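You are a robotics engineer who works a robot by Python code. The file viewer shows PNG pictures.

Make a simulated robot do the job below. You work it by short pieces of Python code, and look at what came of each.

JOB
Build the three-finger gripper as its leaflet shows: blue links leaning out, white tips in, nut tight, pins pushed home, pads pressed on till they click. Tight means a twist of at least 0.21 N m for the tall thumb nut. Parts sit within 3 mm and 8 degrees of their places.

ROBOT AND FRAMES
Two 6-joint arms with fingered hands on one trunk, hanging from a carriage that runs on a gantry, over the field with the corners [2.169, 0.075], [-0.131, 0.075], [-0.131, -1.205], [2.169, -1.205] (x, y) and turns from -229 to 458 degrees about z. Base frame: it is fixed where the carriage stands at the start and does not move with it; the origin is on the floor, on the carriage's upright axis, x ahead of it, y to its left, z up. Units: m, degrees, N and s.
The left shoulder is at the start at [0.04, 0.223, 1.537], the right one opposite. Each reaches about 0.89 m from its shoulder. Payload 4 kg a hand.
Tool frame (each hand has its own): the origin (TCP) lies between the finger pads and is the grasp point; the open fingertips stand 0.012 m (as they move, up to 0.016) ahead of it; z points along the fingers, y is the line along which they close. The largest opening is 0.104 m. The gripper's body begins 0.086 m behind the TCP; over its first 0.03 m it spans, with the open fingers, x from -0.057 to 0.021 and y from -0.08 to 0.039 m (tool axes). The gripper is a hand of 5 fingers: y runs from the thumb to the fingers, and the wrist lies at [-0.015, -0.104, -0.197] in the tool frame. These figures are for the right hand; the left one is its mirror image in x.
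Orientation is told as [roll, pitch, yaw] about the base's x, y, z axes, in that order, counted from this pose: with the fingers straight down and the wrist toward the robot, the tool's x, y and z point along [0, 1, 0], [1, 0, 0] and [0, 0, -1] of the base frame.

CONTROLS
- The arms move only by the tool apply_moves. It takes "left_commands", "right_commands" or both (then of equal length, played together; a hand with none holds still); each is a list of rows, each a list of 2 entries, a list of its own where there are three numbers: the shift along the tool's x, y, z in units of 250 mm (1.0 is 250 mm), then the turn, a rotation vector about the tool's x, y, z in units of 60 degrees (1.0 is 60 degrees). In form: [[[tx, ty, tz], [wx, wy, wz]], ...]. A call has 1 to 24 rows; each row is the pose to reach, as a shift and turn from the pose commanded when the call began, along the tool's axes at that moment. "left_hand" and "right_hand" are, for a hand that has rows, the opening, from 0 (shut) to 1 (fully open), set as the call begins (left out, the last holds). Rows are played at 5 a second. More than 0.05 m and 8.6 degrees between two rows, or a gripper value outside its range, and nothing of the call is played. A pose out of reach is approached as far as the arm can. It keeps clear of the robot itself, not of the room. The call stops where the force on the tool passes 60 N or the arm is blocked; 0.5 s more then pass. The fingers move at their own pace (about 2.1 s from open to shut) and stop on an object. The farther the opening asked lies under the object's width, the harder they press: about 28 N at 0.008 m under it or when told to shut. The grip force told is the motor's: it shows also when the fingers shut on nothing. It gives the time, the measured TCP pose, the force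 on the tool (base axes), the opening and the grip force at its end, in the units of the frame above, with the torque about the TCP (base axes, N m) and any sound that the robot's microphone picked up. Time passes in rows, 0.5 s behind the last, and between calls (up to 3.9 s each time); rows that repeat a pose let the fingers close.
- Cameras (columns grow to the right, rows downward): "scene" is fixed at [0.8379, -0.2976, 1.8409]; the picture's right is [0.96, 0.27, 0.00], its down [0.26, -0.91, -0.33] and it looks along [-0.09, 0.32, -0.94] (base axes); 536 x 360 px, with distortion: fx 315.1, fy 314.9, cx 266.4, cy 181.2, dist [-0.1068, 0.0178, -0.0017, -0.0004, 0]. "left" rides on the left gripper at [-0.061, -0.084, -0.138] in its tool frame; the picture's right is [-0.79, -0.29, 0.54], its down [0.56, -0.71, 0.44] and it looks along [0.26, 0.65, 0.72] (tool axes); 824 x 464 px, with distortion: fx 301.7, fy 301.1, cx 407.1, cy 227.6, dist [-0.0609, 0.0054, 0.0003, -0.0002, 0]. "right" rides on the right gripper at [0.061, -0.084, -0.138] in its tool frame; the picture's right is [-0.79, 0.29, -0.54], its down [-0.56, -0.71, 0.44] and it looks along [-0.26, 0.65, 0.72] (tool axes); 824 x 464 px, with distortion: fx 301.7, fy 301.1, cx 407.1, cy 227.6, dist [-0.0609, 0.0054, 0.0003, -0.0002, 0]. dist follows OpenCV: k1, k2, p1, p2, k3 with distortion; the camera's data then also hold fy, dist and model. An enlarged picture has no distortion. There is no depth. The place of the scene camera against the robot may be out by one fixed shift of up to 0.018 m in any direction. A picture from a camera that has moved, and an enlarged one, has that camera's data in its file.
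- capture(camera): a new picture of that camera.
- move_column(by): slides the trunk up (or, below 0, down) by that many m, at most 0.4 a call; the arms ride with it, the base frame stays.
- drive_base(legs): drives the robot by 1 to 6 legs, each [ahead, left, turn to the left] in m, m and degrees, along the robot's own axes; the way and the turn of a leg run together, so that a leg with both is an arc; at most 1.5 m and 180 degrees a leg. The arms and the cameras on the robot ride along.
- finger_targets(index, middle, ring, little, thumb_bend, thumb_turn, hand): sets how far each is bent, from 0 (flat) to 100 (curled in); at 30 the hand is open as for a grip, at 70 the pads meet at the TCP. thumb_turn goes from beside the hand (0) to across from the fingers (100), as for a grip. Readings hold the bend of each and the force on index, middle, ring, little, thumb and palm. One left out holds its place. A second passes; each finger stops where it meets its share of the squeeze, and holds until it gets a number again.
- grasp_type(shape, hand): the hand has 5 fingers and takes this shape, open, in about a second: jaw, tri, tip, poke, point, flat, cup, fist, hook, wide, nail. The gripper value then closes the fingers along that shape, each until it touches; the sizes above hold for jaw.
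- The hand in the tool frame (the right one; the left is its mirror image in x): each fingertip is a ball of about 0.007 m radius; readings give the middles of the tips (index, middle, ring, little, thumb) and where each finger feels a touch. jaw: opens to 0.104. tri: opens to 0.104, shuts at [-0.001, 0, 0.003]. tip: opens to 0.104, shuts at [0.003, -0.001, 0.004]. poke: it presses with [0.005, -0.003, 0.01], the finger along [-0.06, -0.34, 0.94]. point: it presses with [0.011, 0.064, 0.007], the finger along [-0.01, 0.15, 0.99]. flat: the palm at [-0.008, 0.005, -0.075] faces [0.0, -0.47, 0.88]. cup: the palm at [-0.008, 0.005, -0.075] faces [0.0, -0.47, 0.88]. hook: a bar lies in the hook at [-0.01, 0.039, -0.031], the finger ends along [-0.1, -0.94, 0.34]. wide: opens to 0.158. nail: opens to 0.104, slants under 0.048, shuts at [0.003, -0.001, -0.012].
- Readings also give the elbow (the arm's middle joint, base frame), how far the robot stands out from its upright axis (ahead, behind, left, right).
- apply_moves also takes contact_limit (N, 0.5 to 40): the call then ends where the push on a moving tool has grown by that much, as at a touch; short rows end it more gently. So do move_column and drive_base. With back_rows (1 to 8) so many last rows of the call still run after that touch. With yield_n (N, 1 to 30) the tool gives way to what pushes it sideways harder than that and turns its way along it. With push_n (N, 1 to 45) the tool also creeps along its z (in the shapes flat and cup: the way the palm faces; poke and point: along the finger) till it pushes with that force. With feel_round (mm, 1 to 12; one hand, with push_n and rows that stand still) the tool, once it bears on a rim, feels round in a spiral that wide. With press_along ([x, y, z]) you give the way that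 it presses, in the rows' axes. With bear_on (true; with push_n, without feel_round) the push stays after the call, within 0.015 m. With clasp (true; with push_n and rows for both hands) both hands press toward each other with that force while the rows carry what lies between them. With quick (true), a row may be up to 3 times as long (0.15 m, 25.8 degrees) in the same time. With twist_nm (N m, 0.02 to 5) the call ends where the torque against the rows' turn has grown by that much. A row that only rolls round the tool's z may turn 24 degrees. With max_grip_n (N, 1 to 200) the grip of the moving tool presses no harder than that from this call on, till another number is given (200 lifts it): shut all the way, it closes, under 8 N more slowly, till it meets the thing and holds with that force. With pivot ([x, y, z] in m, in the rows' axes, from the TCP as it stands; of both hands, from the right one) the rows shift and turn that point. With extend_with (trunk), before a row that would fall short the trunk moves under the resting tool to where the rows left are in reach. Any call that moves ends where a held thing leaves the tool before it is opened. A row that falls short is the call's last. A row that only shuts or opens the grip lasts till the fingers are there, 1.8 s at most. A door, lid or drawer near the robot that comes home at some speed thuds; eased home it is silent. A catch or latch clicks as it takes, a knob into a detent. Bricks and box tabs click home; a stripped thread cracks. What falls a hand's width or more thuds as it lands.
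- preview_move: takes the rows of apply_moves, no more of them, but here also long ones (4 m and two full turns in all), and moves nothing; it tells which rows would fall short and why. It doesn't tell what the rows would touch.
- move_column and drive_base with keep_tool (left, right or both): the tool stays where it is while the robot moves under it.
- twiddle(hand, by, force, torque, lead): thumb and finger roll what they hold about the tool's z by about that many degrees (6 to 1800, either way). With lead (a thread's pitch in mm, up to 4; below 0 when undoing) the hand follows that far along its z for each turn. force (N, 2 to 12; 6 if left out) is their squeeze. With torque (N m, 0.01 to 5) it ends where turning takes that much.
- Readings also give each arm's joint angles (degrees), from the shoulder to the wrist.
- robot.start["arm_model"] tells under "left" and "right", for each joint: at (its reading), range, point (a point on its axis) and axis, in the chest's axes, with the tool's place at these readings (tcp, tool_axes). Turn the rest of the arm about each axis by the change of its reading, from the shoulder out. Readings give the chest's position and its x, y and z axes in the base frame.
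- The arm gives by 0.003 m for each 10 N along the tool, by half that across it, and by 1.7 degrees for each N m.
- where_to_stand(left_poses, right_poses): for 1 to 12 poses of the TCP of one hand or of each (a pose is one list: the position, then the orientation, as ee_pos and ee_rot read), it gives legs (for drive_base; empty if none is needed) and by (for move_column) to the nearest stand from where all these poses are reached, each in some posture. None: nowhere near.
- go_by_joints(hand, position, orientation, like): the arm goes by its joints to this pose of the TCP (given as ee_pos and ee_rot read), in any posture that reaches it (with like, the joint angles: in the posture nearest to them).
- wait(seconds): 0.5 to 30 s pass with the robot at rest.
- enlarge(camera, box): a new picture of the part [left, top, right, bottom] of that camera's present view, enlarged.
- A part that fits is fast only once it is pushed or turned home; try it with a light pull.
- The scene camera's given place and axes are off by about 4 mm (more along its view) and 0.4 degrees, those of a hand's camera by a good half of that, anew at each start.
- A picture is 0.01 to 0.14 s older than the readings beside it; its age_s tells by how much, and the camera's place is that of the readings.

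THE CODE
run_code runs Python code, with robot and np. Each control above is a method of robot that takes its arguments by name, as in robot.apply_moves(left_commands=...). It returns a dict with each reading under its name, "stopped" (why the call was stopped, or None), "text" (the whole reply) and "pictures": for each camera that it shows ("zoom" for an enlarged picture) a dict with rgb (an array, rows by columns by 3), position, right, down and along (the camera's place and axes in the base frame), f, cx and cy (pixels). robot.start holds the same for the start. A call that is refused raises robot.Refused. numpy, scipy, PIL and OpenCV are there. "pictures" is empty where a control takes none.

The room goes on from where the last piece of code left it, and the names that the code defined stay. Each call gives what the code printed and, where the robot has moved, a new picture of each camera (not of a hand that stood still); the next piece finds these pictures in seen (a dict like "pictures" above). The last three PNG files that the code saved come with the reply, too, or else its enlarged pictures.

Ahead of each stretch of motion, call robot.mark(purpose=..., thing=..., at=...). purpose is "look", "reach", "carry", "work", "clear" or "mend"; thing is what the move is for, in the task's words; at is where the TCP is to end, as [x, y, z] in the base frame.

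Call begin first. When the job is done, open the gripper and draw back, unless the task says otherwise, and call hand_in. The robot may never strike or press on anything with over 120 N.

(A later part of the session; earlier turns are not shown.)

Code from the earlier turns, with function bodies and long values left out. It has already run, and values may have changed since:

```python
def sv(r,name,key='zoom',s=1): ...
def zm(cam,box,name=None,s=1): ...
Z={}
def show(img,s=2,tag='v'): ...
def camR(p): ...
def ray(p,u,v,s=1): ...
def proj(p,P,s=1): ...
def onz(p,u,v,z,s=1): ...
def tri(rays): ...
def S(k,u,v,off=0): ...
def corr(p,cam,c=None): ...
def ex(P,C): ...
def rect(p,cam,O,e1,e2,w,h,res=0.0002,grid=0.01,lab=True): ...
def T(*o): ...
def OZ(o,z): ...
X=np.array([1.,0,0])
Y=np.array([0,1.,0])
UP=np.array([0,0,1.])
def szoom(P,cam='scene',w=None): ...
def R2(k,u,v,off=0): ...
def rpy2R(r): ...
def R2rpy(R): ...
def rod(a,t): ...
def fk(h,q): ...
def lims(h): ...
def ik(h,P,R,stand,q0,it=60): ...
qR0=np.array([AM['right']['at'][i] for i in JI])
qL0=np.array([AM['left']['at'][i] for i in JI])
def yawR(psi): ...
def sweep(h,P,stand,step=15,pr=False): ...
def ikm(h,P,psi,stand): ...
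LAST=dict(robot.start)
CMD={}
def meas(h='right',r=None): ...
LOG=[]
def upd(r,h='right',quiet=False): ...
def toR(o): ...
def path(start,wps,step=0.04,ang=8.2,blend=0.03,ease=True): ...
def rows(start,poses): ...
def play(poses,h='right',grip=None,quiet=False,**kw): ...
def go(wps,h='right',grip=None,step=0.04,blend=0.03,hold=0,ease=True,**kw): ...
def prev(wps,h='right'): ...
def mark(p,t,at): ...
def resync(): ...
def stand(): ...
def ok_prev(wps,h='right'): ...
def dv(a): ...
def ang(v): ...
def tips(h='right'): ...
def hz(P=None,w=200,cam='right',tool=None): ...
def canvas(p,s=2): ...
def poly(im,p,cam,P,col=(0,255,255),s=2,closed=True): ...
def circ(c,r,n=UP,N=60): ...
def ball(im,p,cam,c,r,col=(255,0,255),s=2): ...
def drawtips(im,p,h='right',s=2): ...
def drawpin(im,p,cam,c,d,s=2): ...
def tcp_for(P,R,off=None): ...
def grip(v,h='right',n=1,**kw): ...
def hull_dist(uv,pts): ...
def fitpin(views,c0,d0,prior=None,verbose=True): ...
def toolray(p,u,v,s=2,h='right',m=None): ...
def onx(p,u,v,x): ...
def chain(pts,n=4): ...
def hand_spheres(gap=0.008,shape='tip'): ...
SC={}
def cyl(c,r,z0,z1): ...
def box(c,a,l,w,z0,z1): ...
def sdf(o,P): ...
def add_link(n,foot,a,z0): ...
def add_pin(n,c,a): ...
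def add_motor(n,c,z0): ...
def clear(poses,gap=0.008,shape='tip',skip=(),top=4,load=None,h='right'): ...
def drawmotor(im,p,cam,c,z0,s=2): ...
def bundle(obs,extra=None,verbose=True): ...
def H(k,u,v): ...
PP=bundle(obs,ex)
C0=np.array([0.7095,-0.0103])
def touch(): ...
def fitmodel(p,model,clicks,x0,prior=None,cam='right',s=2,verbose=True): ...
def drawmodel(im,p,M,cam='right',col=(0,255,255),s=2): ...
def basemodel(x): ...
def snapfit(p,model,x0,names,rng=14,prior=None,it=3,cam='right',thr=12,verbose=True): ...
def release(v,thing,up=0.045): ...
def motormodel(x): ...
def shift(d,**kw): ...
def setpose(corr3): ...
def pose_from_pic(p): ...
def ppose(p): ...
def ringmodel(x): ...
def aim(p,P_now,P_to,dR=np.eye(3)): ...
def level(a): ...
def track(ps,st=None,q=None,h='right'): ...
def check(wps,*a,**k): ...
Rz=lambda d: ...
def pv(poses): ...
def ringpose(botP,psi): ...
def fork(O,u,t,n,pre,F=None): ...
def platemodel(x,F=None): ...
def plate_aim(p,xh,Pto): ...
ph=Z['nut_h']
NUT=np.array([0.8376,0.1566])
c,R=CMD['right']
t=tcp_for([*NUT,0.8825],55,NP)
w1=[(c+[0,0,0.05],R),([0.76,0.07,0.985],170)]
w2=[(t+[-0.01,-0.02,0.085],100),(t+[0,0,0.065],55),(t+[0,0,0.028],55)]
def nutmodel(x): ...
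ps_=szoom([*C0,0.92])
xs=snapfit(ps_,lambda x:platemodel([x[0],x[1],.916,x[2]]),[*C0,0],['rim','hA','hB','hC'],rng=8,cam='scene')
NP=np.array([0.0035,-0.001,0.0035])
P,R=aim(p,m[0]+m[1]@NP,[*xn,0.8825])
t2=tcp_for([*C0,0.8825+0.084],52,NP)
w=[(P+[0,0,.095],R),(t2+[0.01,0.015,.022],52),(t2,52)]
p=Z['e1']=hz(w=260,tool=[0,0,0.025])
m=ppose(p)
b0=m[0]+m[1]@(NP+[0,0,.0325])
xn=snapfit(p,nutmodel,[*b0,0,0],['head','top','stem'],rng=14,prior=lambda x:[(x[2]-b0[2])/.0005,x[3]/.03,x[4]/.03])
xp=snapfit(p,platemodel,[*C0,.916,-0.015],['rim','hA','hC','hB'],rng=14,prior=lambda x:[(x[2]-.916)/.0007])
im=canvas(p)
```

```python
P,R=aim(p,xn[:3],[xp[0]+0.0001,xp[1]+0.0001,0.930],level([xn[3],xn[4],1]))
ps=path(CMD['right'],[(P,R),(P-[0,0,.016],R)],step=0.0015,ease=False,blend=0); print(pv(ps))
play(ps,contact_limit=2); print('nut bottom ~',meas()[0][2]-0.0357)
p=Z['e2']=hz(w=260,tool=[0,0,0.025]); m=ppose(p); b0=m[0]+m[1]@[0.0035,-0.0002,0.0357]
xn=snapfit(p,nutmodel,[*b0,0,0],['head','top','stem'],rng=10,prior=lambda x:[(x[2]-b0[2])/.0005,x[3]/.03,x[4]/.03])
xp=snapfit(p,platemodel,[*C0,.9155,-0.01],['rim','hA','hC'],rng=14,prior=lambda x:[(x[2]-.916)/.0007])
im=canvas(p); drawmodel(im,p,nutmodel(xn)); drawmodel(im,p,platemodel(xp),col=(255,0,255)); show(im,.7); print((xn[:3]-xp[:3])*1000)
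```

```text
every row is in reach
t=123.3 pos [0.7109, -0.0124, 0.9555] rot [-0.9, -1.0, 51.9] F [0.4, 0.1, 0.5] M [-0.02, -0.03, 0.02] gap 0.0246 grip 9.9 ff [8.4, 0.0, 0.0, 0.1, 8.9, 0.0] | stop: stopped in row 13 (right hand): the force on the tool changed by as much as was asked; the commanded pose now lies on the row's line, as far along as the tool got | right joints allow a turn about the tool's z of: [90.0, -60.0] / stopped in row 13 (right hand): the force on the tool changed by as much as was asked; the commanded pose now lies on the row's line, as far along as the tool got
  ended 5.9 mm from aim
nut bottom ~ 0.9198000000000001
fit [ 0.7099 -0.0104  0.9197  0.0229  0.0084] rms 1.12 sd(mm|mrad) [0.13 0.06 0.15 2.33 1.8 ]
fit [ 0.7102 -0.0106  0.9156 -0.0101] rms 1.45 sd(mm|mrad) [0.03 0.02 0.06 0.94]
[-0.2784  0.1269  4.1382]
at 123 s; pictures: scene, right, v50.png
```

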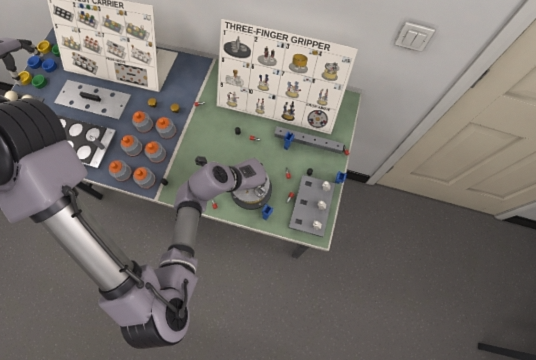

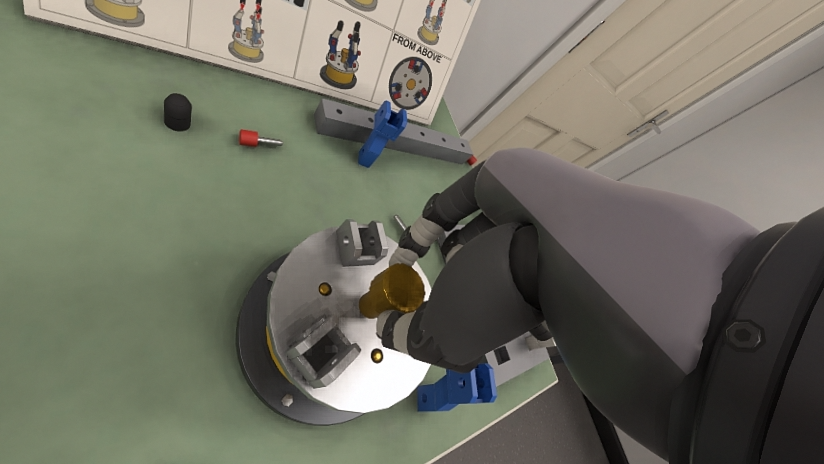

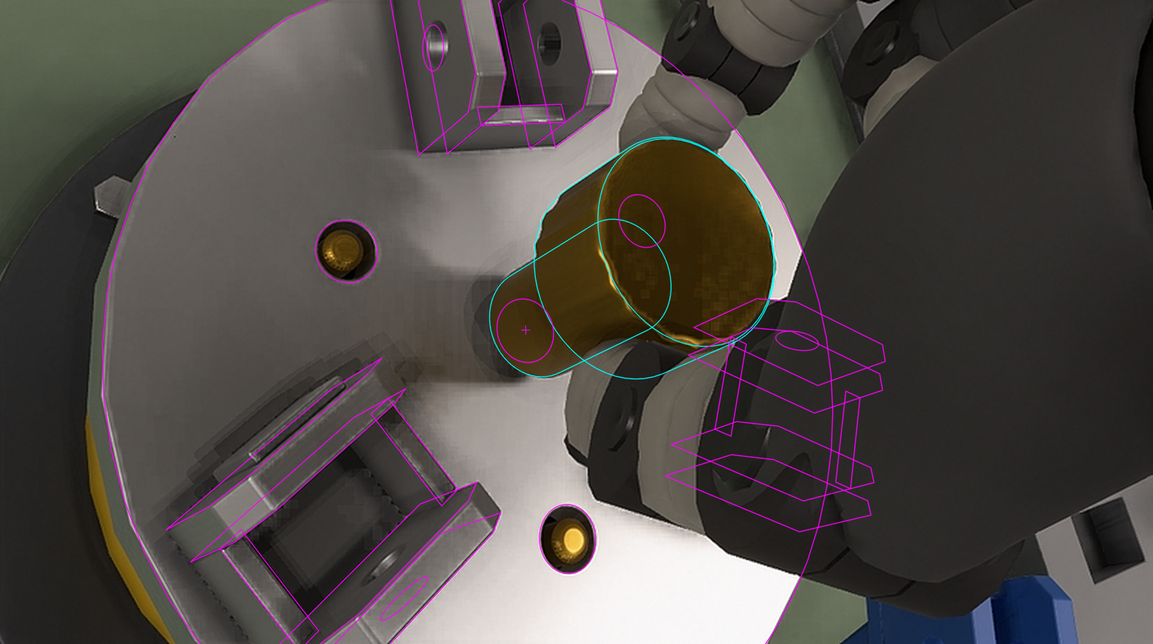

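```python
mark('work','thumb nut',meas()[0]-[0,0,.004])
r=upd(robot.twiddle(hand='right',by=1500,force=8,torque=0.28,lead=1.25)); resync()
def nutlook():
    p=hz(w=260,tool=[0,0,0.025]); m=ppose(p)
    xp=snapfit(p,platemodel,[*C0,.9155,-0.01],['rim','hA','hC'],rng=14,prior=lambda x:[(x[2]-.916)/.0007])
    xn=snapfit(p,lambda x:nutmodel([xp[0],xp[1],x[0]]),[m[0][2]-.036],['head','top','stem'],rng=18,it=4)
    im=canvas(p); drawmodel(im,p,nutmodel([xp[0],xp[1],xn[0]])); drawmodel(im,p,platemodel(xp),col=(255,0,255)); show(im,.7); print('nut over plate',(xn[0]-xp[2])*1000,'plate turn',np.degrees(xp[3])); return xp
xp=nutlook()
```

```text
t=183.9 pos [0.7092, -0.01, 0.9538] rot [1.1, -0.5, -18.7] F [0.5, 0.7, -0.1] M [0.0, 0.03, 0.01] gap 0.033 grip 0.1 ff [0.0, 0.0, 0.0, 0.0, 0.0, 0.0] | stop: None | fingers rolled: 490.0 / strokes: 8
fit [ 0.7088 -0.0112  0.9154 -0.0219] rms 1.65 sd(mm|mrad) [0.04 0.02 0.09 1.34]
fit [0.9182] rms 1.29 sd(mm|mrad) [0.05]
nut over plate 2.8171976598801995 plate turn -1.2544276186387897
at 184 s; pictures: scene, right, v51.png
```

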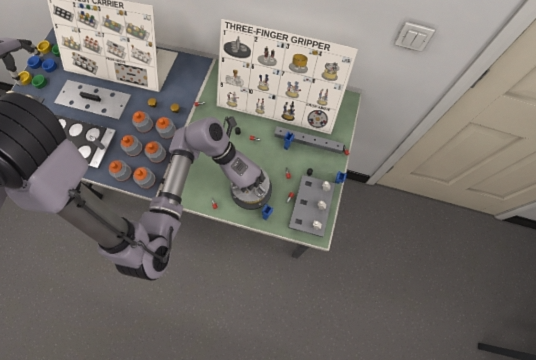

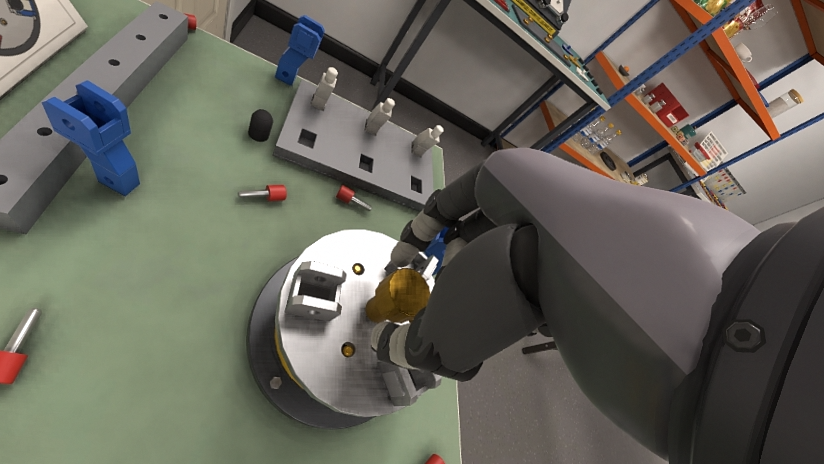

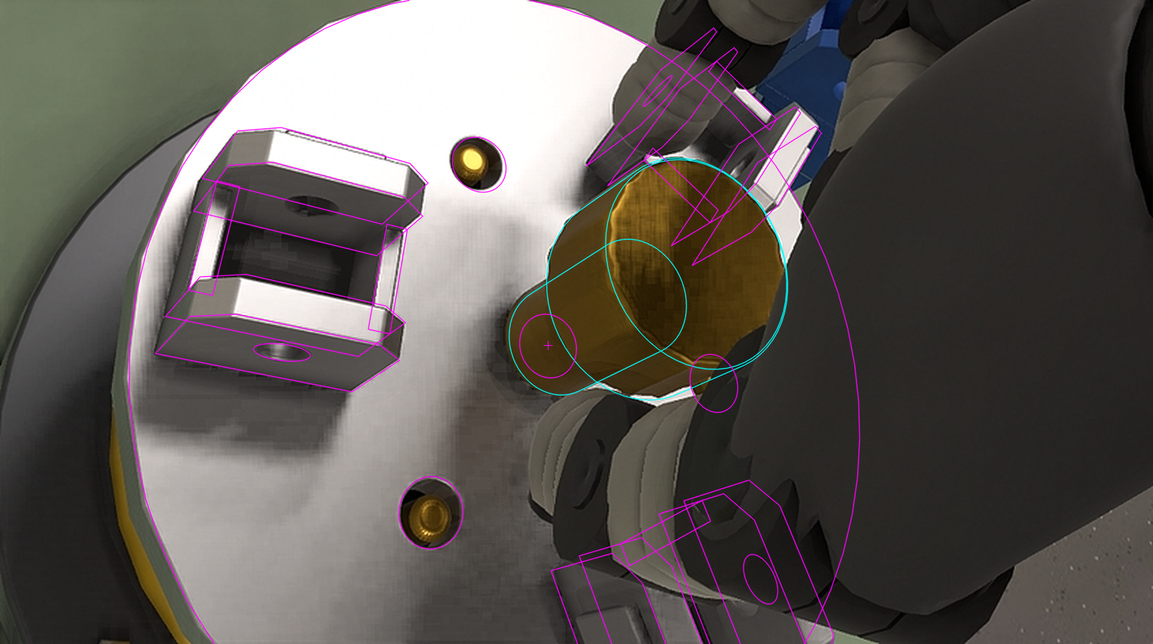

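```python
print(LOG[-1][-500:]); print(LAST['right_joint angles'])
r=upd(robot.twiddle(hand='right',by=1200,force=8,torque=0.28,lead=1.25)); resync(); print(LAST['right_joint angles'])
xp=nutlook()
```

```text
6], [-0.01, -0.0037, -0.048], [-0.0265, -0.0072, -0.0545], [-0.0415, -0.0091, -0.0623], [-0.0001, -0.0256, 0.003]]
right_joint angles: [-20.4, 16.6, 0.0, 107.3, -19.3, -100.3, 112.2]
right_elbow: [0.5704, -0.3016, 1.1615]
trunk travel left (down, up): [-0.656, 0.144]
robot x, y, heading: [0.2499, -0.2614, 90.4]
stands out: [0.455, 0.105, 0.372, 0.511]
chest position: [0.2502, -0.261, 1.4841]
chest axes: [[-0.0061, 1.0, 0.0], [-1.0, -0.0061, 0.0], [0.0, 0.0, 1.0]]
fingers rolled: 490.0
strokes: 8
[-20.4, 16.6, 0.0, 107.3, -19.3, -100.3, 112.2]
t=244.2 pos [0.7092, -0.0104, 0.9516] rot [2.4, -0.7, -18.9] F [0.8, -0.4, 0.3] M [-0.01, 0.01, 0.02] gap 0.0312 grip 0.0 ff [0.0, 0.0, 0.1, 0.0, 0.0, 0.0] | stop: None | fingers rolled: 420.0 / strokes: 7
[-21.1, 16.2, 0.0, 107.2, -20.3, -98.9, 113.5]
fit [ 0.7097 -0.0119  0.9147 -0.0058] rms 1.64 sd(mm|mrad) [0.04 0.02 0.08 1.26]
fit [0.9168] rms 1.29 sd(mm|mrad) [0.05]
nut over plate 2.087323803857122 plate turn -0.3311855064337341
at 244 s; pictures: scene, v52.png
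```

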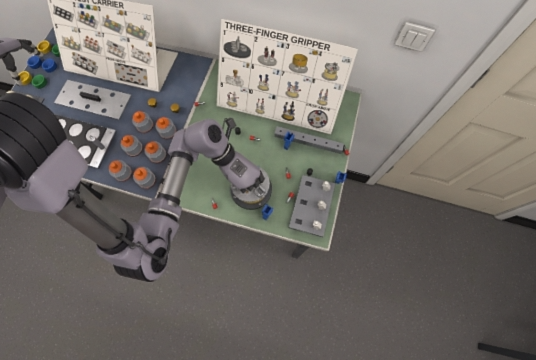

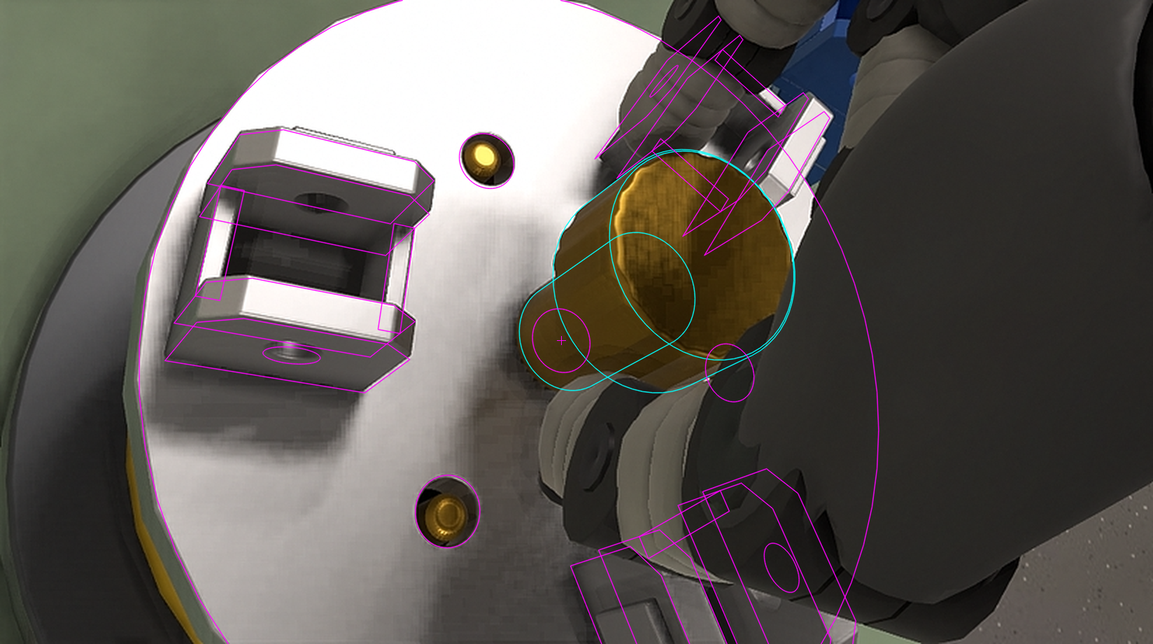

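```python
c,R=CMD['right']; psi=LAST['right_ee_rot'][2]
t=tcp_for([C0[0],C0[1]-0.0004,0.9505],psi,[0.002,-0.001,0.0035]); print(t-c)
go([(t,psi)])
r=upd(robot.twiddle(hand='right',by=1200,force=12,torque=0.28,lead=1.1)); resync(); print(LAST['right_joint angles'])
xp=nutlook()
```

```text
[ 0.0006 -0.0025  0.0024]
t=244.9 pos [0.7096, -0.0106, 0.9538] rot [-0.1, 0.0, -19.0] F [0.7, -0.4, -0.3] M [-0.05, 0.03, 0.02] gap 0.0313 grip 0.0 ff [0.0, 0.0, 0.0, 0.0, 0.0, 0.0] | stop: None | right joints allow a turn about the tool's z of: [20.0, -130.0]
t=307.7 pos [0.71, -0.0073, 0.9512] rot [0.7, 0.1, -19.8] F [0.1, -0.5, 0.2] M [0.02, 0.01, 0.01] gap 0.0313 grip 0.2 ff [0.0, 0.0, 0.0, 0.0, 0.0, 0.1] | stop: None | fingers rolled: 420.0 / strokes: 7
[-19.8, 16.9, 0.0, 106.6, -18.0, -100.9, 113.0]
fit [ 0.7094 -0.0109  0.9146 -0.0106] rms 1.6 sd(mm|mrad) [0.04 0.03 0.08 1.28]
fit [0.9153] rms 1.12 sd(mm|mrad) [0.05]
nut over plate 0.6978666756096708 plate turn -0.6082731687399536
at 308 s; pictures: scene, v53.png
```

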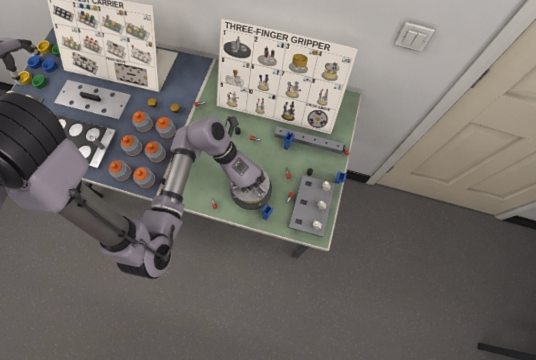

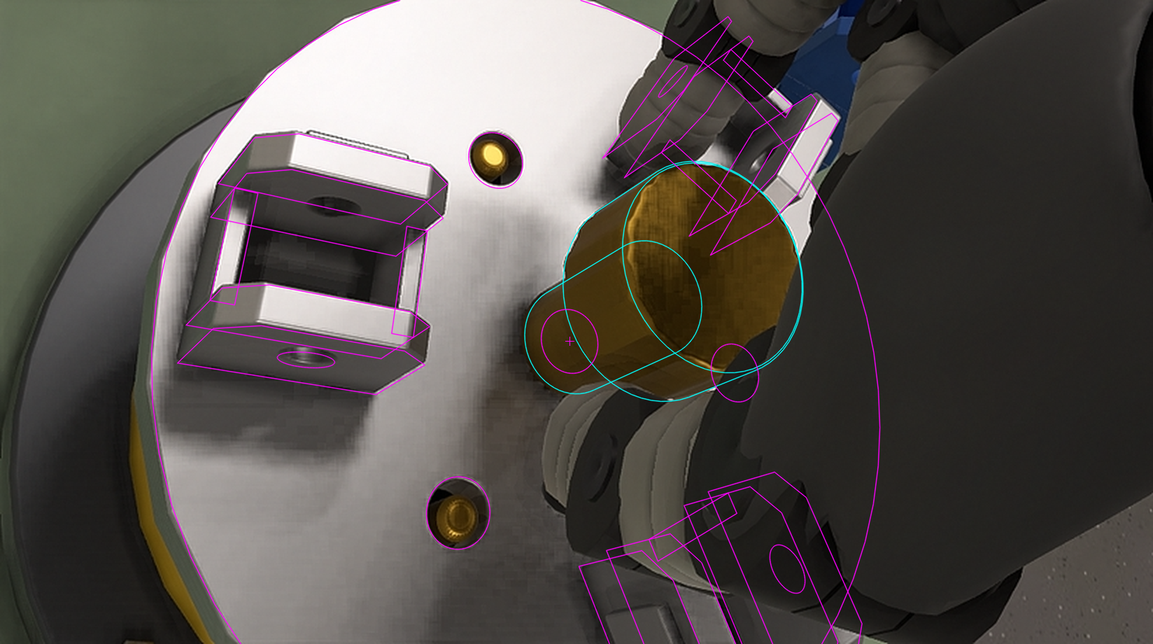

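```python
NAX=np.array([C0[0],C0[1]-0.0003,0.9485]); NO=np.array([0.003,-0.0005,0.0035])
def arc(a0,a1,st): 
    n=int(np.ceil(abs(a1-a0)/st)); return [(tcp_for(NAX,a,NO),yawR(a)) for a in np.linspace(a0,a1,n+1)[1:]]
def nowyaw(): return R2rpy(CMD['right'][1])[2]
def stroke():
    ps=arc(nowyaw(),68,8.2); assert pv(ps).startswith('every')
    play(ps,grip=0.36,quiet=True)
    play([ps[-1]],grip=0.0,max_grip_n=24); 
    r=play(arc(68,-22,5),twist_nm=0.28)
    return r
print(clear(arc(-20,68,8),0.037,skip=('table',)))
mark('work','thumb nut',tcp_for(NAX,-22,NO))
r=stroke(); print(touch())
```

```text
plate:3(thumb@3), base:23(index@9), mB:24(index@4), mC:24(thumb@9)
t=311.9 pos [0.7101, -0.0108, 0.9515] rot [0.3, 0.3, 67.8] F [-3.2, 1.6, 0.2] M [0.04, -0.01, -0.05] gap 0.0207 grip 23.7 ff [22.8, 0.0, 0.0, 0.0, 21.5, 0.1] | stop: None | right joints allow a turn about the tool's z of: [110.0, -40.0]
t=315.9 pos [0.7087, -0.0128, 0.9509] rot [-0.3, 0.0, -21.8] F [0.7, 4.8, 0.2] M [0.04, 0.02, 0.03] gap 0.0196 grip 23.8 ff [23.1, 0.0, 0.0, 0.0, 22.9, 0.1] | stop: None | right joints allow a turn about the tool's z of: [20.0, -130.0]
['right_touch: [[0.0064, 0.0126, 0.0039], -, -, -, [-0.0004, -0.0144, 0.0017]]']
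at 316 s; pictures: scene, right
```

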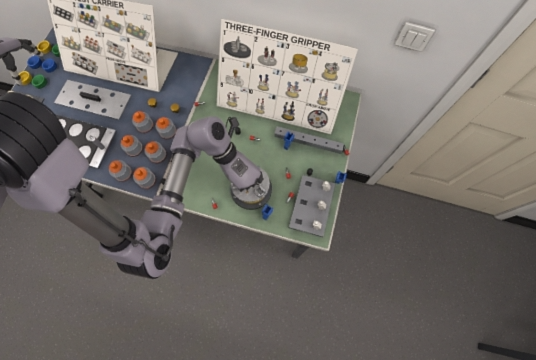

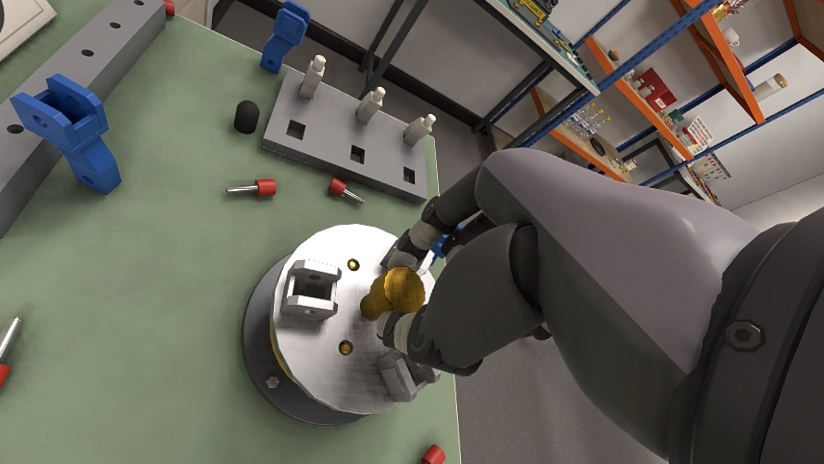

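```python
NO=np.array([0.0024,-0.0005,0.0035])
for i in range(3):
    grip(0.36,quiet=True)
    r=stroke()
    if r['stopped'] or abs(r['right_moment'][2])>0.12: break
print(touch())
```

```text
t=322.4 pos [0.7111, -0.0124, 0.9507] rot [-0.1, 0.1, 67.8] F [-0.8, 2.3, -0.9] M [0.07, -0.03, -0.01] gap 0.0229 grip 21.8 ff [15.2, 0.0, 0.0, 0.1, 13.3, 0.1] | stop: None | right joints allow a turn about the tool's z of: [110.0, -40.0]
t=326.4 pos [0.7085, -0.0106, 0.9502] rot [-0.2, 0.2, -21.6] F [-0.3, 5.8, 0.3] M [0.02, 0.01, 0.02] gap 0.0204 grip 24.1 ff [21.8, 0.1, 0.1, 0.0, 22.4, 0.0] | stop: None | right joints allow a turn about the tool's z of: [20.0, -130.0]
t=332.9 pos [0.7095, -0.0124, 0.9501] rot [0.2, 0.5, 67.9] F [-2.6, 0.3, 0.3] M [0.06, 0.02, -0.02] gap 0.021 grip 24.6 ff [20.1, 0.0, 0.0, 0.0, 20.7, 0.1] | stop: None | right joints allow a turn about the tool's z of: [110.0, -40.0]
t=337.0 pos [0.7075, -0.0118, 0.9503] rot [0.1, 0.0, -21.7] F [-0.7, 5.5, 0.5] M [0.03, 0.0, 0.2] gap 0.0207 grip 24.5 ff [22.2, 0.1, 0.0, 0.1, 23.4, 0.0] | stop: None | right joints allow a turn about the tool's z of: [20.0, -130.0]
['right_touch: [[0.0057, 0.0151, 0.0044], -, -, -, [-0.0011, -0.0136, 0.0026]]']
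at 337 s; pictures: scene
```

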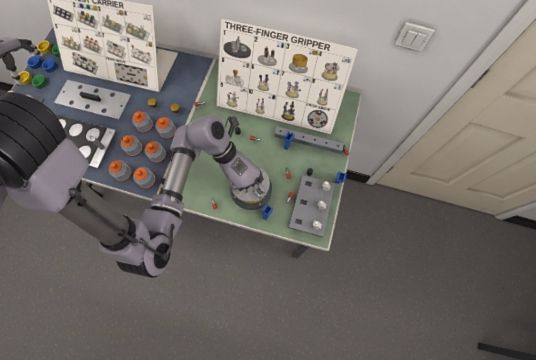

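```python
ps=arc(-22,-36,1.2); print(pv(ps))
r=play(ps,twist_nm=0.11)
r=upd(robot.wait(seconds=0.5)); print(touch())
```

```text
every row is in reach
t=340.1 pos [0.707, -0.012, 0.9502] rot [0.0, -0.1, -31.1] F [-0.3, 2.9, 0.0] M [0.05, 0.04, 0.31] gap 0.0203 grip 24.1 ff [23.6, 0.0, 0.1, 0.1, 24.6, 0.1] | stop: stopped in row 10 (right hand): the torque grew by the amount asked; the commanded pose is now the measured one | right joints allow a turn about the tool's z of: [10.0, -140.0] / stopped in row 10 (right hand): the torque grew by the amount asked; the commanded pose is now the measured one
  ended 2.5 mm from aim
t=340.6 pos [0.707, -0.012, 0.9502] rot [0.0, -0.1, -31.1] F [0.2, 3.0, -0.7] M [0.0, 0.04, 0.3] gap 0.0203 grip 23.7 ff [23.6, 0.1, 0.0, 0.0, 24.6, 0.1] | stop: None | 
['right_touch: [[0.006, 0.0146, 0.0038], -, -, -, [0.0005, -0.0129, 0.002]]']
at 341 s; pictures: scene, right
```

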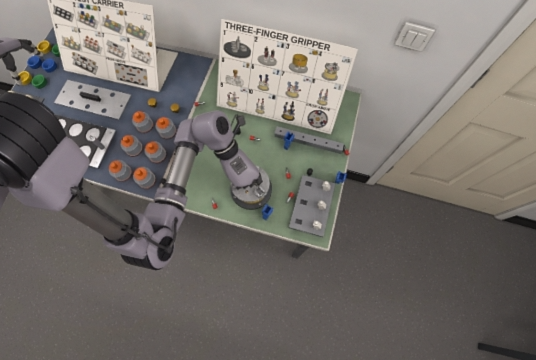

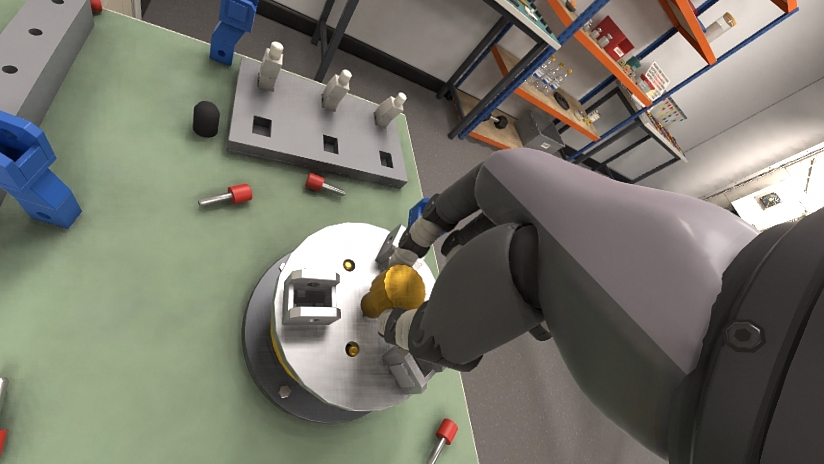

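```python
SC['nutf']=[cyl(C0,.008,.916,.94),cyl(C0,.014,.94,.956)]
def rate(seq,st,h='right'):
    """follow a list of (P,yaw) from the usual posture; worst margin in degrees"""
    q0=qR0 if h=='right' else qL0; L=lims(h); P,a=seq[0]
    q,ok=ik(h,P,yawR(st[2]-(25 if h=='right' else -25)),st,np.array([0,15,85,0,-50,20.]),30); worst=99; why=''
    prevp=(np.array(P,float),st[2]-(25 if h=='right' else -25)); first=True
    for P,a in seq:
        n=int(max(abs(a-prevp[1])/20,np.linalg.norm(np.array(P)-prevp[0])/0.08))+1
        for f in np.linspace(0,1,n+1)[1:]:
            q,ok=ik(h,prevp[0]*(1-f)+np.array(P)*f,yawR(prevp[1]*(1-f)+a*f),st,q,15)
            if first and f<1: continue
            if not ok: return -99,f'{np.round(P,2)} {a}'
            mg=np.r_[q-L[:,0],L[:,1]-q,abs(q[4])-12,q[2]-15,70-q[1]]
            if mg.min()<worst: worst=mg.min(); why=f'{mg.argmin()}@{np.round(P,2)} {a}'
        prevp=(np.array(P,float),a); first=False
    return worst,why
def search(seq,xs,ys,hds,czs,top=8,h='right'):
    res=[(*rate(seq,(x,y,hd,cz),h),x,y,hd,cz) for x in xs for y in ys for hd in hds for cz in czs]
    for r in sorted(res,key=lambda r:-r[0])[:top]: print(round(r[0],1),r[1:])
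U=lambda a,r,z:[*(C0+r*dv(a)[:2]),z]
seqL=[([.785,-.079,.917],-16),([.785,-.079,1.02],-16),(U(90,.05,1.04),0),(U(90,.05,.985),0),([.979,.087,1.0],-3),([.979,.087,.917],-3),(U(330,.05,1.04),60),(U(330,.05,.985),60),([.786,.176,1.0],-16),([.786,.176,.917],-16),([.786,.176,1.08],-16),(U(210,.05,1.07),120),(U(210,.05,.985),120)]
import time; t0=time.time()
search(seqL,(.33,.40,.47),(-.24,-.32,-.40),(60,75,90),(1.44,1.50)); print(time.time()-t0)
```

```text
-99 ('[ 0.78 -0.08  0.92] -16', 0.33, -0.24, 60, 1.44)
-99 ('[ 0.78 -0.08  0.92] -16', 0.33, -0.24, 60, 1.5)
-99 ('[0.71 0.04 1.04] 0', 0.33, -0.24, 75, 1.44)
-99 ('[0.71 0.04 1.04] 0', 0.33, -0.24, 75, 1.5)
-99 ('[ 0.75 -0.04  1.04] 60', 0.33, -0.24, 90, 1.44)
-99 ('[ 0.75 -0.04  1.04] 60', 0.33, -0.24, 90, 1.5)
-99 ('[ 0.78 -0.08  0.92] -16', 0.33, -0.32, 60, 1.44)
-99 ('[ 0.78 -0.08  0.92] -16', 0.33, -0.32, 60, 1.5)
3.054456949234009
at 341 s; pictures: none, as the robot has not moved
```

```python
def linkseq(pick,a0,fork,a1): return [([*pick,1.0],a0),([*pick,.917],a0),([*pick,1.0],a0),(U(fork,.05,1.03),a1),(U(fork,.05,.985),a1)]
P1,P2,P3=[.785,-.079],[.786,.176],[.979,.087]
opts={'L1>90A':linkseq(P1,-16,90,0),'L1>90B':linkseq(P1,164,90,180),'L1>90C':linkseq(P1,74,90,90),'L1>210C':linkseq(P1,74,210,210),'L1>330C':linkseq(P1,74,330,-30),'L1>330B':linkseq(P1,164,330,60),'L1>210A':linkseq(P1,-16,210,120),
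'L2>90A':linkseq(P2,-16,90,0),'L2>90B':linkseq(P2,164,90,180),'L2>90C':linkseq(P2,74,90,90),'L2>210A':linkseq(P2,-16,210,120),'L2>330B':linkseq(P2,164,330,60),'L2>210C':linkseq(P2,74,210,210),'L2>330C':linkseq(P2,74,330,-30),
'L3>330B':linkseq(P3,-3,330,60),'L3>210A':linkseq(P3,177,210,120),'L3>330D':linkseq(P3,87,330,150),'L3>210D':linkseq(P3,87,210,30),'L3>210B':linkseq(P3,-3,210,-60)}
tab={}
sts=[(x,y,hd,cz) for x in (.25,.31,.37,.43) for y in (-.26,-.33,-.40) for hd in (75,90) for cz in (1.44,1.5)]
for st in sts: tab[st]={k:rate(v,st)[0] for k,v in opts.items()}
for st in sts:
    g={k:round(v) for k,v in tab[st].items() if v>2}
    if len(g)>=5: print(st,g)
```

```text
(0.25, -0.26, 75, 1.44) {'L1>90A': 5, 'L1>90B': 7, 'L2>90A': 5, 'L2>90C': 18, 'L3>210D': 6}
(0.25, -0.26, 75, 1.5) {'L1>90A': 5, 'L1>90B': 6, 'L1>90C': 13, 'L1>330C': 6, 'L1>210A': 18, 'L2>90A': 5, 'L2>90C': 21, 'L2>210A': 9, 'L2>330C': 6}
(0.25, -0.33, 75, 1.44) {'L1>90A': 2, 'L1>90C': 11, 'L1>330B': 3, 'L1>210A': 10, 'L2>90C': 19}
(0.25, -0.33, 75, 1.5) {'L1>90A': 3, 'L1>90B': 3, 'L1>90C': 25, 'L1>330C': 8, 'L1>330B': 19, 'L1>210A': 16, 'L2>90C': 17, 'L2>330C': 8}
(0.25, -0.4, 75, 1.44) {'L1>90C': 21, 'L1>330C': 4, 'L1>330B': 13, 'L1>210A': 13, 'L2>90C': 6, 'L2>330C': 4}
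(0.25, -0.4, 75, 1.5) {'L1>90B': 8, 'L1>90C': 19, 'L1>330C': 8, 'L1>330B': 16, 'L1>210A': 13}
(0.25, -0.4, 90, 1.5) {'L1>90A': 14, 'L1>90B': 9, 'L1>90C': 8, 'L1>210A': 12, 'L2>90C': 21}
(0.31, -0.26, 75, 1.5) {'L1>90B': 5, 'L1>90C': 21, 'L1>330C': 4, 'L1>330B': 5, 'L1>210A': 12, 'L2>90C': 15, 'L2>330C': 4, 'L3>330B': 18, 'L3>330D': 16}
(0.31, -0.26, 90, 1.5) {'L1>90A': 11, 'L2>90A': 11, 'L2>90B': 9, 'L2>90C': 19, 'L2>210C': 4}
(0.31, -0.33, 75, 1.44) {'L1>90C': 17, 'L1>330B': 10, 'L1>210A': 8, 'L2>90C': 13, 'L3>330B': 16, 'L3>330D': 24}
(0.31, -0.33, 90, 1.5) {'L1>90A': 10, 'L1>210A': 11, 'L2>90A': 10, 'L2>90C': 24, 'L2>210A': 14, 'L2>210C': 7, 'L3>330B': 20, 'L3>210D': 5}
(0.31, -0.4, 90, 1.5) {'L1>90A': 9, 'L1>90B': 9, 'L1>90C': 20, 'L1>210A': 11, 'L2>90C': 24}
(0.37, -0.26, 75, 1.44) {'L1>90B': 7, 'L1>90C': 6, 'L2>90C': 8, 'L2>330B': 4, 'L3>330B': 4, 'L3>330D': 7}
(0.37, -0.26, 75, 1.5) {'L1>90C': 8, 'L1>330B': 10, 'L2>90C': 8, 'L2>330B': 10, 'L3>330B': 10, 'L3>330D': 22}
(0.37, -0.26, 90, 1.5) {'L1>210A': 6, 'L2>90B': 20, 'L2>90C': 13, 'L2>210A': 6, 'L2>330B': 12, 'L2>210C': 10, 'L3>330B': 12}
(0.37, -0.33, 75, 1.44) {'L1>90C': 3, 'L1>330B': 5, 'L2>90C': 3, 'L3>330B': 5, 'L3>330D': 23}
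(0.37, -0.33, 75, 1.5) {'L1>90C': 3, 'L1>330B': 5, 'L2>90C': 3, 'L3>330B': 5, 'L3>330D': 27}
(0.37, -0.33, 90, 1.5) {'L1>90C': 15, 'L1>210A': 10, 'L2>90B': 14, 'L2>90C': 20, 'L2>210A': 9, 'L2>330B': 14, 'L3>330B': 16}
(0.37, -0.4, 90, 1.44) {'L1>90B': 5, 'L1>90C': 15, 'L2>90C': 21, 'L2>210A': 8, 'L3>330B': 14}
(0.37, -0.4, 90, 1.5) {'L1>90B': 14, 'L1>90C': 20, 'L1>330B': 10, 'L1>210A': 10, 'L2>90C': 19, 'L3>330B': 11, 'L3>330D': 16}
(0.43, -0.26, 90, 1.5) {'L1>90C': 7, 'L2>90B': 21, 'L2>90C': 9, 'L2>330B': 7, 'L3>330B': 7}
(0.43, -0.33, 90, 1.44) {'L1>90C': 5, 'L2>90B': 15, 'L2>90C': 9, 'L2>330B': 4, 'L3>330B': 4}
(0.43, -0.33, 90, 1.5) {'L1>90B': 8, 'L1>90C': 8, 'L1>330B': 7, 'L2>90B': 16, 'L2>90C': 8, 'L2>330B': 6, 'L3>330B': 6, 'L3>330D': 10}
(0.43, -0.4, 90, 1.44) {'L1>90B': 7, 'L1>90C': 8, 'L1>330B': 3, 'L2>90B': 7, 'L2>90C': 8, 'L2>330B': 6, 'L3>330B': 6, 'L3>330D': 12}
(0.43, -0.4, 90, 1.5) {'L1>90B': 11, 'L1>90C': 8, 'L1>330B': 6, 'L2>90C': 8, 'L3>330B': 6, 'L3>330D': 25}
at 341 s; pictures: none, as the robot has not moved
```

```python
release(0.37,'thumb nut')
xp=nutlook()
c,R=CMD['right']
w=[(c+[0,0,0.03],R),([0.724,-0.009,0.995],-18)]; check(w,gap=.037,skip=('table',))
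mark('reach','blue link',[0.785,-0.079,0.917]); go(w,step=0.025)
upd(robot.grasp_type(shape='tri',hand='right'))
upd(robot.drive_base(legs=[[-0.07,-0.06,0]])); upd(robot.move_column(by=0.02)); resync(); print(stand(),LAST['left_ee_pos'])
def linkmodel(x,F=None):
    x=np.array(x,float); b=x[:3]; Rr=(level([x[4],x[5],1]).T if len(x)>4 else np.eye(3))@rod(UP,x[3]); u=Rr@X; t=-(Rr@Y); n=Rr@UP
    Pt=lambda a,bb,c: b+a*u+bb*t+c*n
    M={'foot':np.array([Pt(a,bb,c) for a in (-.01,.01) for bb in (-.007,.007) for c in (0,.025)]),
       'slant':np.array([Pt(a+o,bb,c) for a in (-.01,.01) for bb in (-.007,.007) for o,c in ((0,.025),(.008,.048))]),
       'head':np.array([Pt(.008+a,bb,c) for bb in (-.0123,.0123) for a,c in ((-.0132,.048),(.0132,.048),(.0132,.0696),(.0088,.074),(-.0088,.074),(-.0132,.0696))]),
       'lhole':circ(Pt(0,-.007,.011),.0032,t),'b':b}
    M.update(fork(Pt(.008,0,.052),u,t,n,'k'))
    return M
p=Z['f1']=hz(P=[0.784,-0.082,0.89],w=200)
im=canvas(p); drawmodel(im,p,linkmodel([0.7828,-0.0862,.85,np.radians(74.4)])); show(im,1)
```

```text
t=342.1 pos [0.708, -0.0126, 0.9509] rot [-0.1, 0.0, -31.7] F [0.7, 0.0, -0.4] M [0.02, 0.01, 0.03] gap 0.0406 grip 0.1 ff [0.1, 0.0, 0.0, 0.0, 0.0, 0.0] | stop: None | right joints allow a turn about the tool's z of: [10.0, -140.0]
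fit [ 0.7089 -0.0117  0.9154 -0.0406] rms 1.71 sd(mm|mrad) [0.04 0.03 0.1  1.54]
fit [0.915] rms 1.38 sd(mm|mrad) [0.04]
nut over plate -0.41848139308642285 plate turn -2.3255056032367816
ik ok min|j5| 108 maxstep 4 end [ -21   24  115  -12 -108  112]
4 rows; nutf:3(index@0), plate:3(index@0), base:21(index@0), mA:22(thumb@0) ; every row is in reach
t=343.4 pos [0.7249, -0.0094, 0.9961] rot [0.0, -0.1, -18.2] F [-0.8, 1.5, -0.4] M [-0.01, -0.01, 0.04] gap 0.0405 grip 0.1 ff [0.1, 0.1, 0.0, 0.0, 0.0, 0.1] | stop: None | right joints allow a turn about the tool's z of: [10.0, -80.0]
t=344.3 pos [0.7247, -0.0095, 0.996] rot [0.1, -0.1, -18.4] F [-0.4, 1.1, -0.4] M [0.0, 0.0, -0.03] gap 0.0938 grip 0.1 ff [0.1, 0.0, 0.0, 0.0, 0.0, 0.0] | stop: None | 
t=345.6 pos [0.7863, -0.0807, 0.9961] rot [0.2, -0.1, -18.5] F [0.1, -0.2, -0.2] M [-0.02, 0.01, -0.01] gap 0.0973 grip 0.1 ff [0.0, 0.1, 0.1, 0.1, 0.0, 0.0] | stop: None | 
t=347.0 pos [0.7855, -0.0804, 1.0152] rot [0.1, -0.1, -18.5] F [0.1, 0.8, -0.2] M [0.02, -0.01, -0.01] gap 0.0973 grip 0.2 ff [0.1, 0.0, 0.1, 0.0, 0.0, 0.0] | stop: None | 
(0.3162, -0.3298, 90.2, 1.5034) [0.0001, 0.0478, 1.0903]
at 348 s; pictures: scene, right, left, v54.png, v55.png
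```

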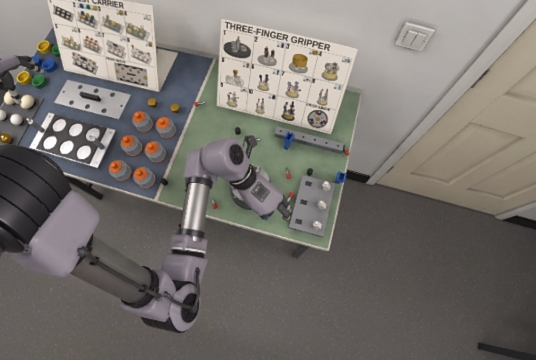

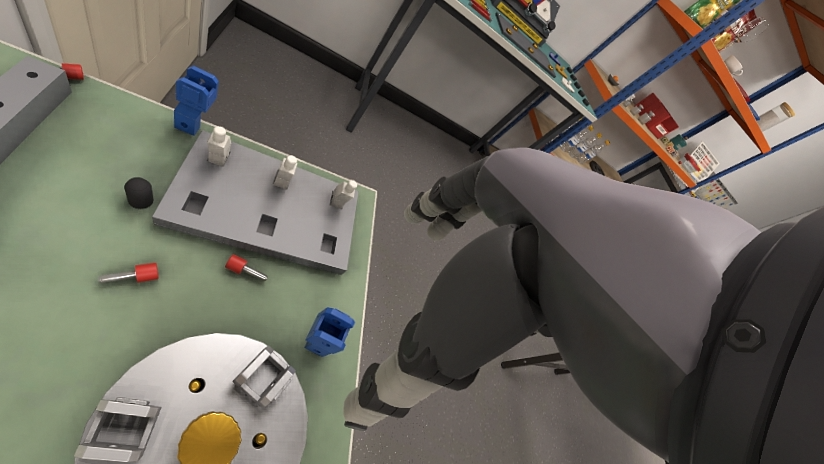

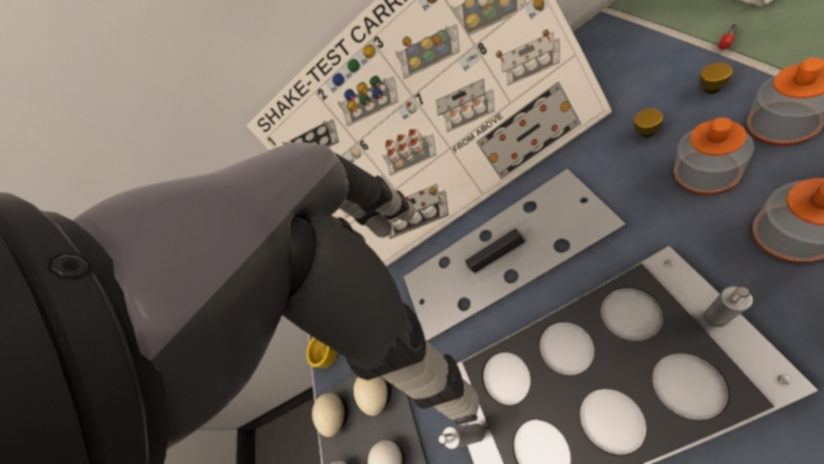

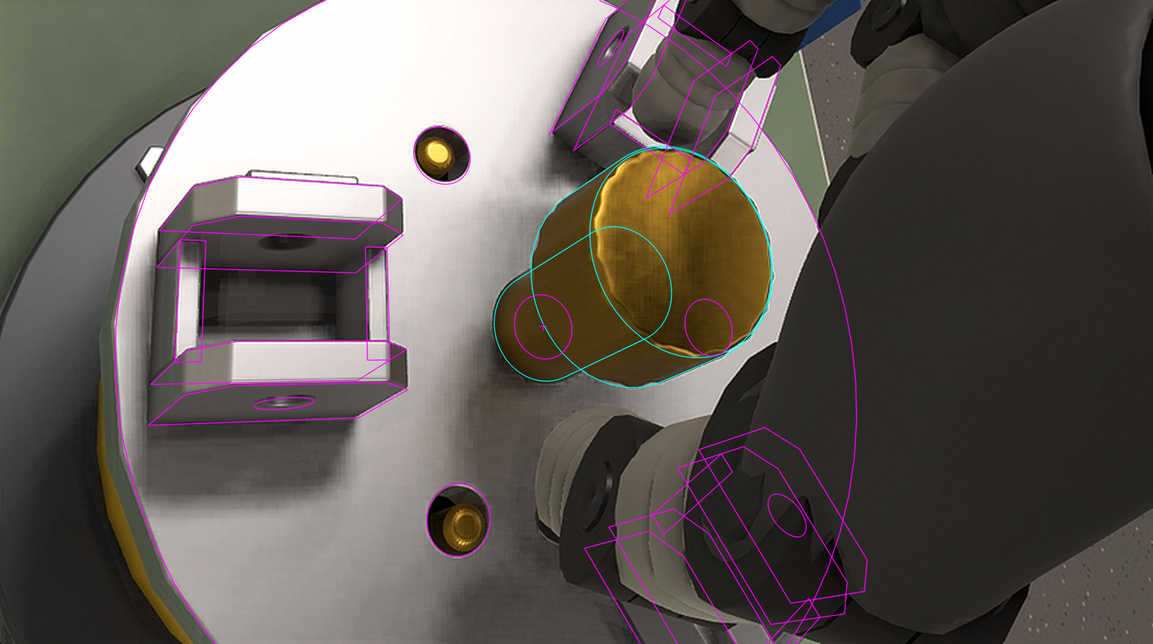

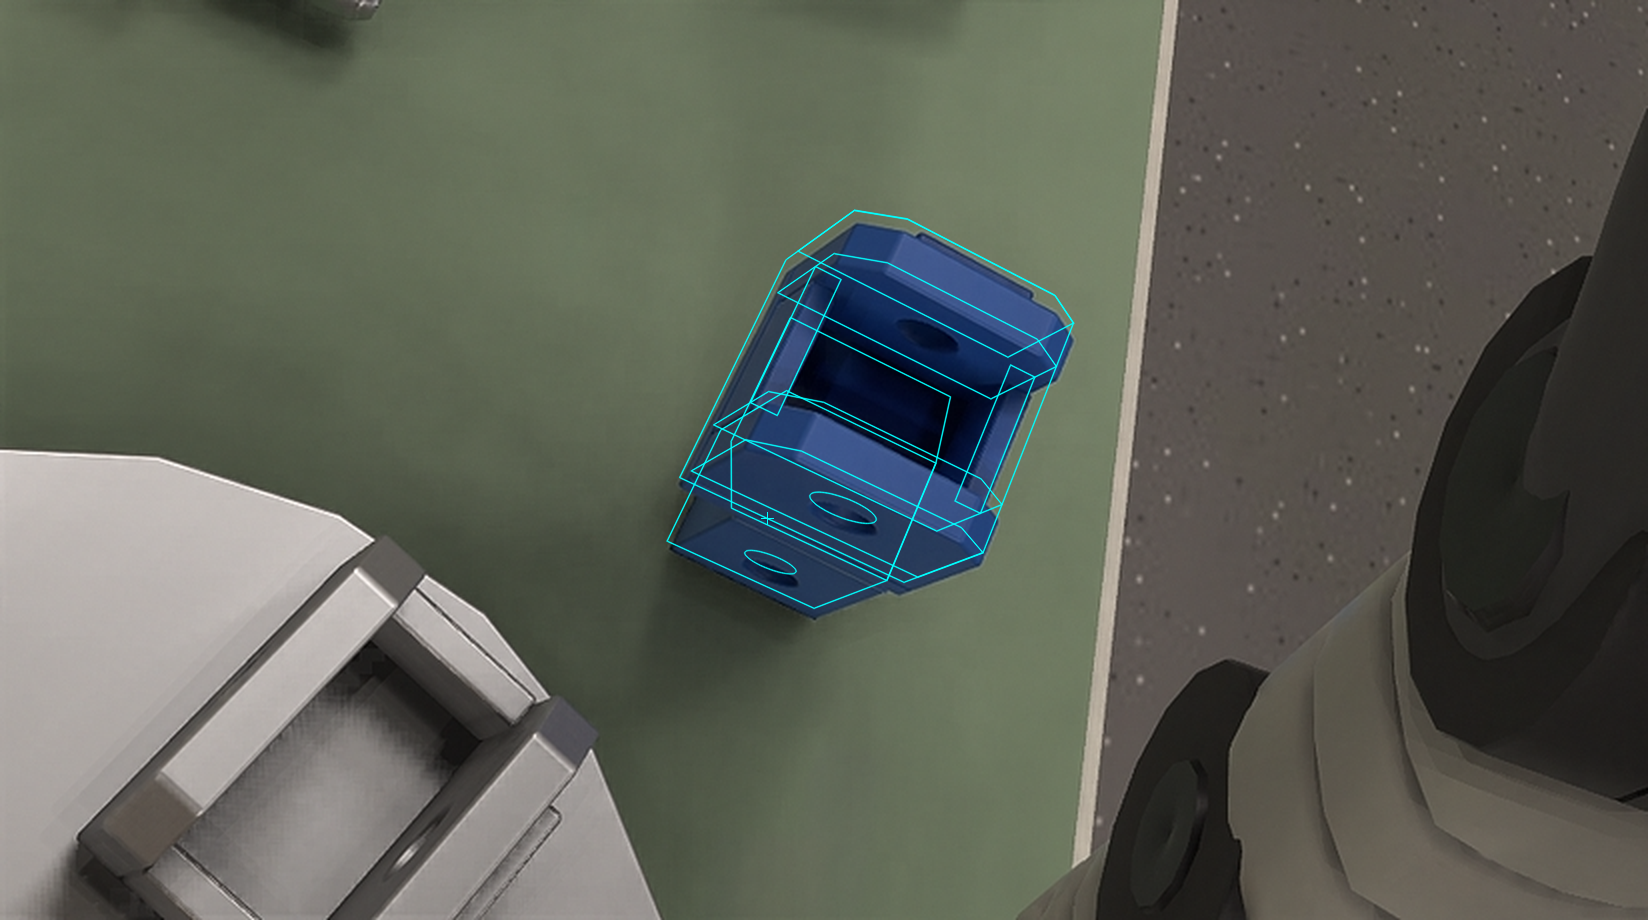

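```python
LN=['head','koo','koi','kbi','kbo','khole','lhole']
xl=snapfit(p,lambda x:linkmodel([x[0],x[1],.85,x[2]]),[0.7818,-0.0862,np.radians(74.4)],['head','koo','kbi','foot'],rng=12)
im=canvas(p); drawmodel(im,p,linkmodel([xl[0],xl[1],.85,xl[2]])); show(im[150:680,600:1150],1.3)
pp=Z['f1p']=hz(P=[0.72,-0.01,0.92],w=280); xp=snapfit(pp,platemodel,[*C0,.9155,-0.04],['rim','hB','hC','f330oo','f330bo','f90bo'],rng=12,prior=lambda x:[(x[2]-.916)/.0007])
im=canvas(pp); drawmodel(im,pp,platemodel(xp)); show(im,.7)
pr=Z['f1r']=hz(P=[0.93,0.02,0.88],w=280); im=canvas(pr); drawmodel(im,pr,{k:PP[k] for k in ('tip2','tip3','rackc','h1a','h1b','h1c','h1d')}); drawmodel(im,pr,linkmodel([0.978,0.0965,.85,np.radians(267)])); show(im,1)
```

```text
fit [ 0.7816 -0.0863  1.2926] rms 1.45 sd(mm|mrad) [0.02 0.03 2.29]
fit [ 0.709  -0.0113  0.9148 -0.0422] rms 1.78 sd(mm|mrad) [0.01 0.01 0.05 0.31]
at 353 s; pictures: v56.png, v57.png, v58.png
```

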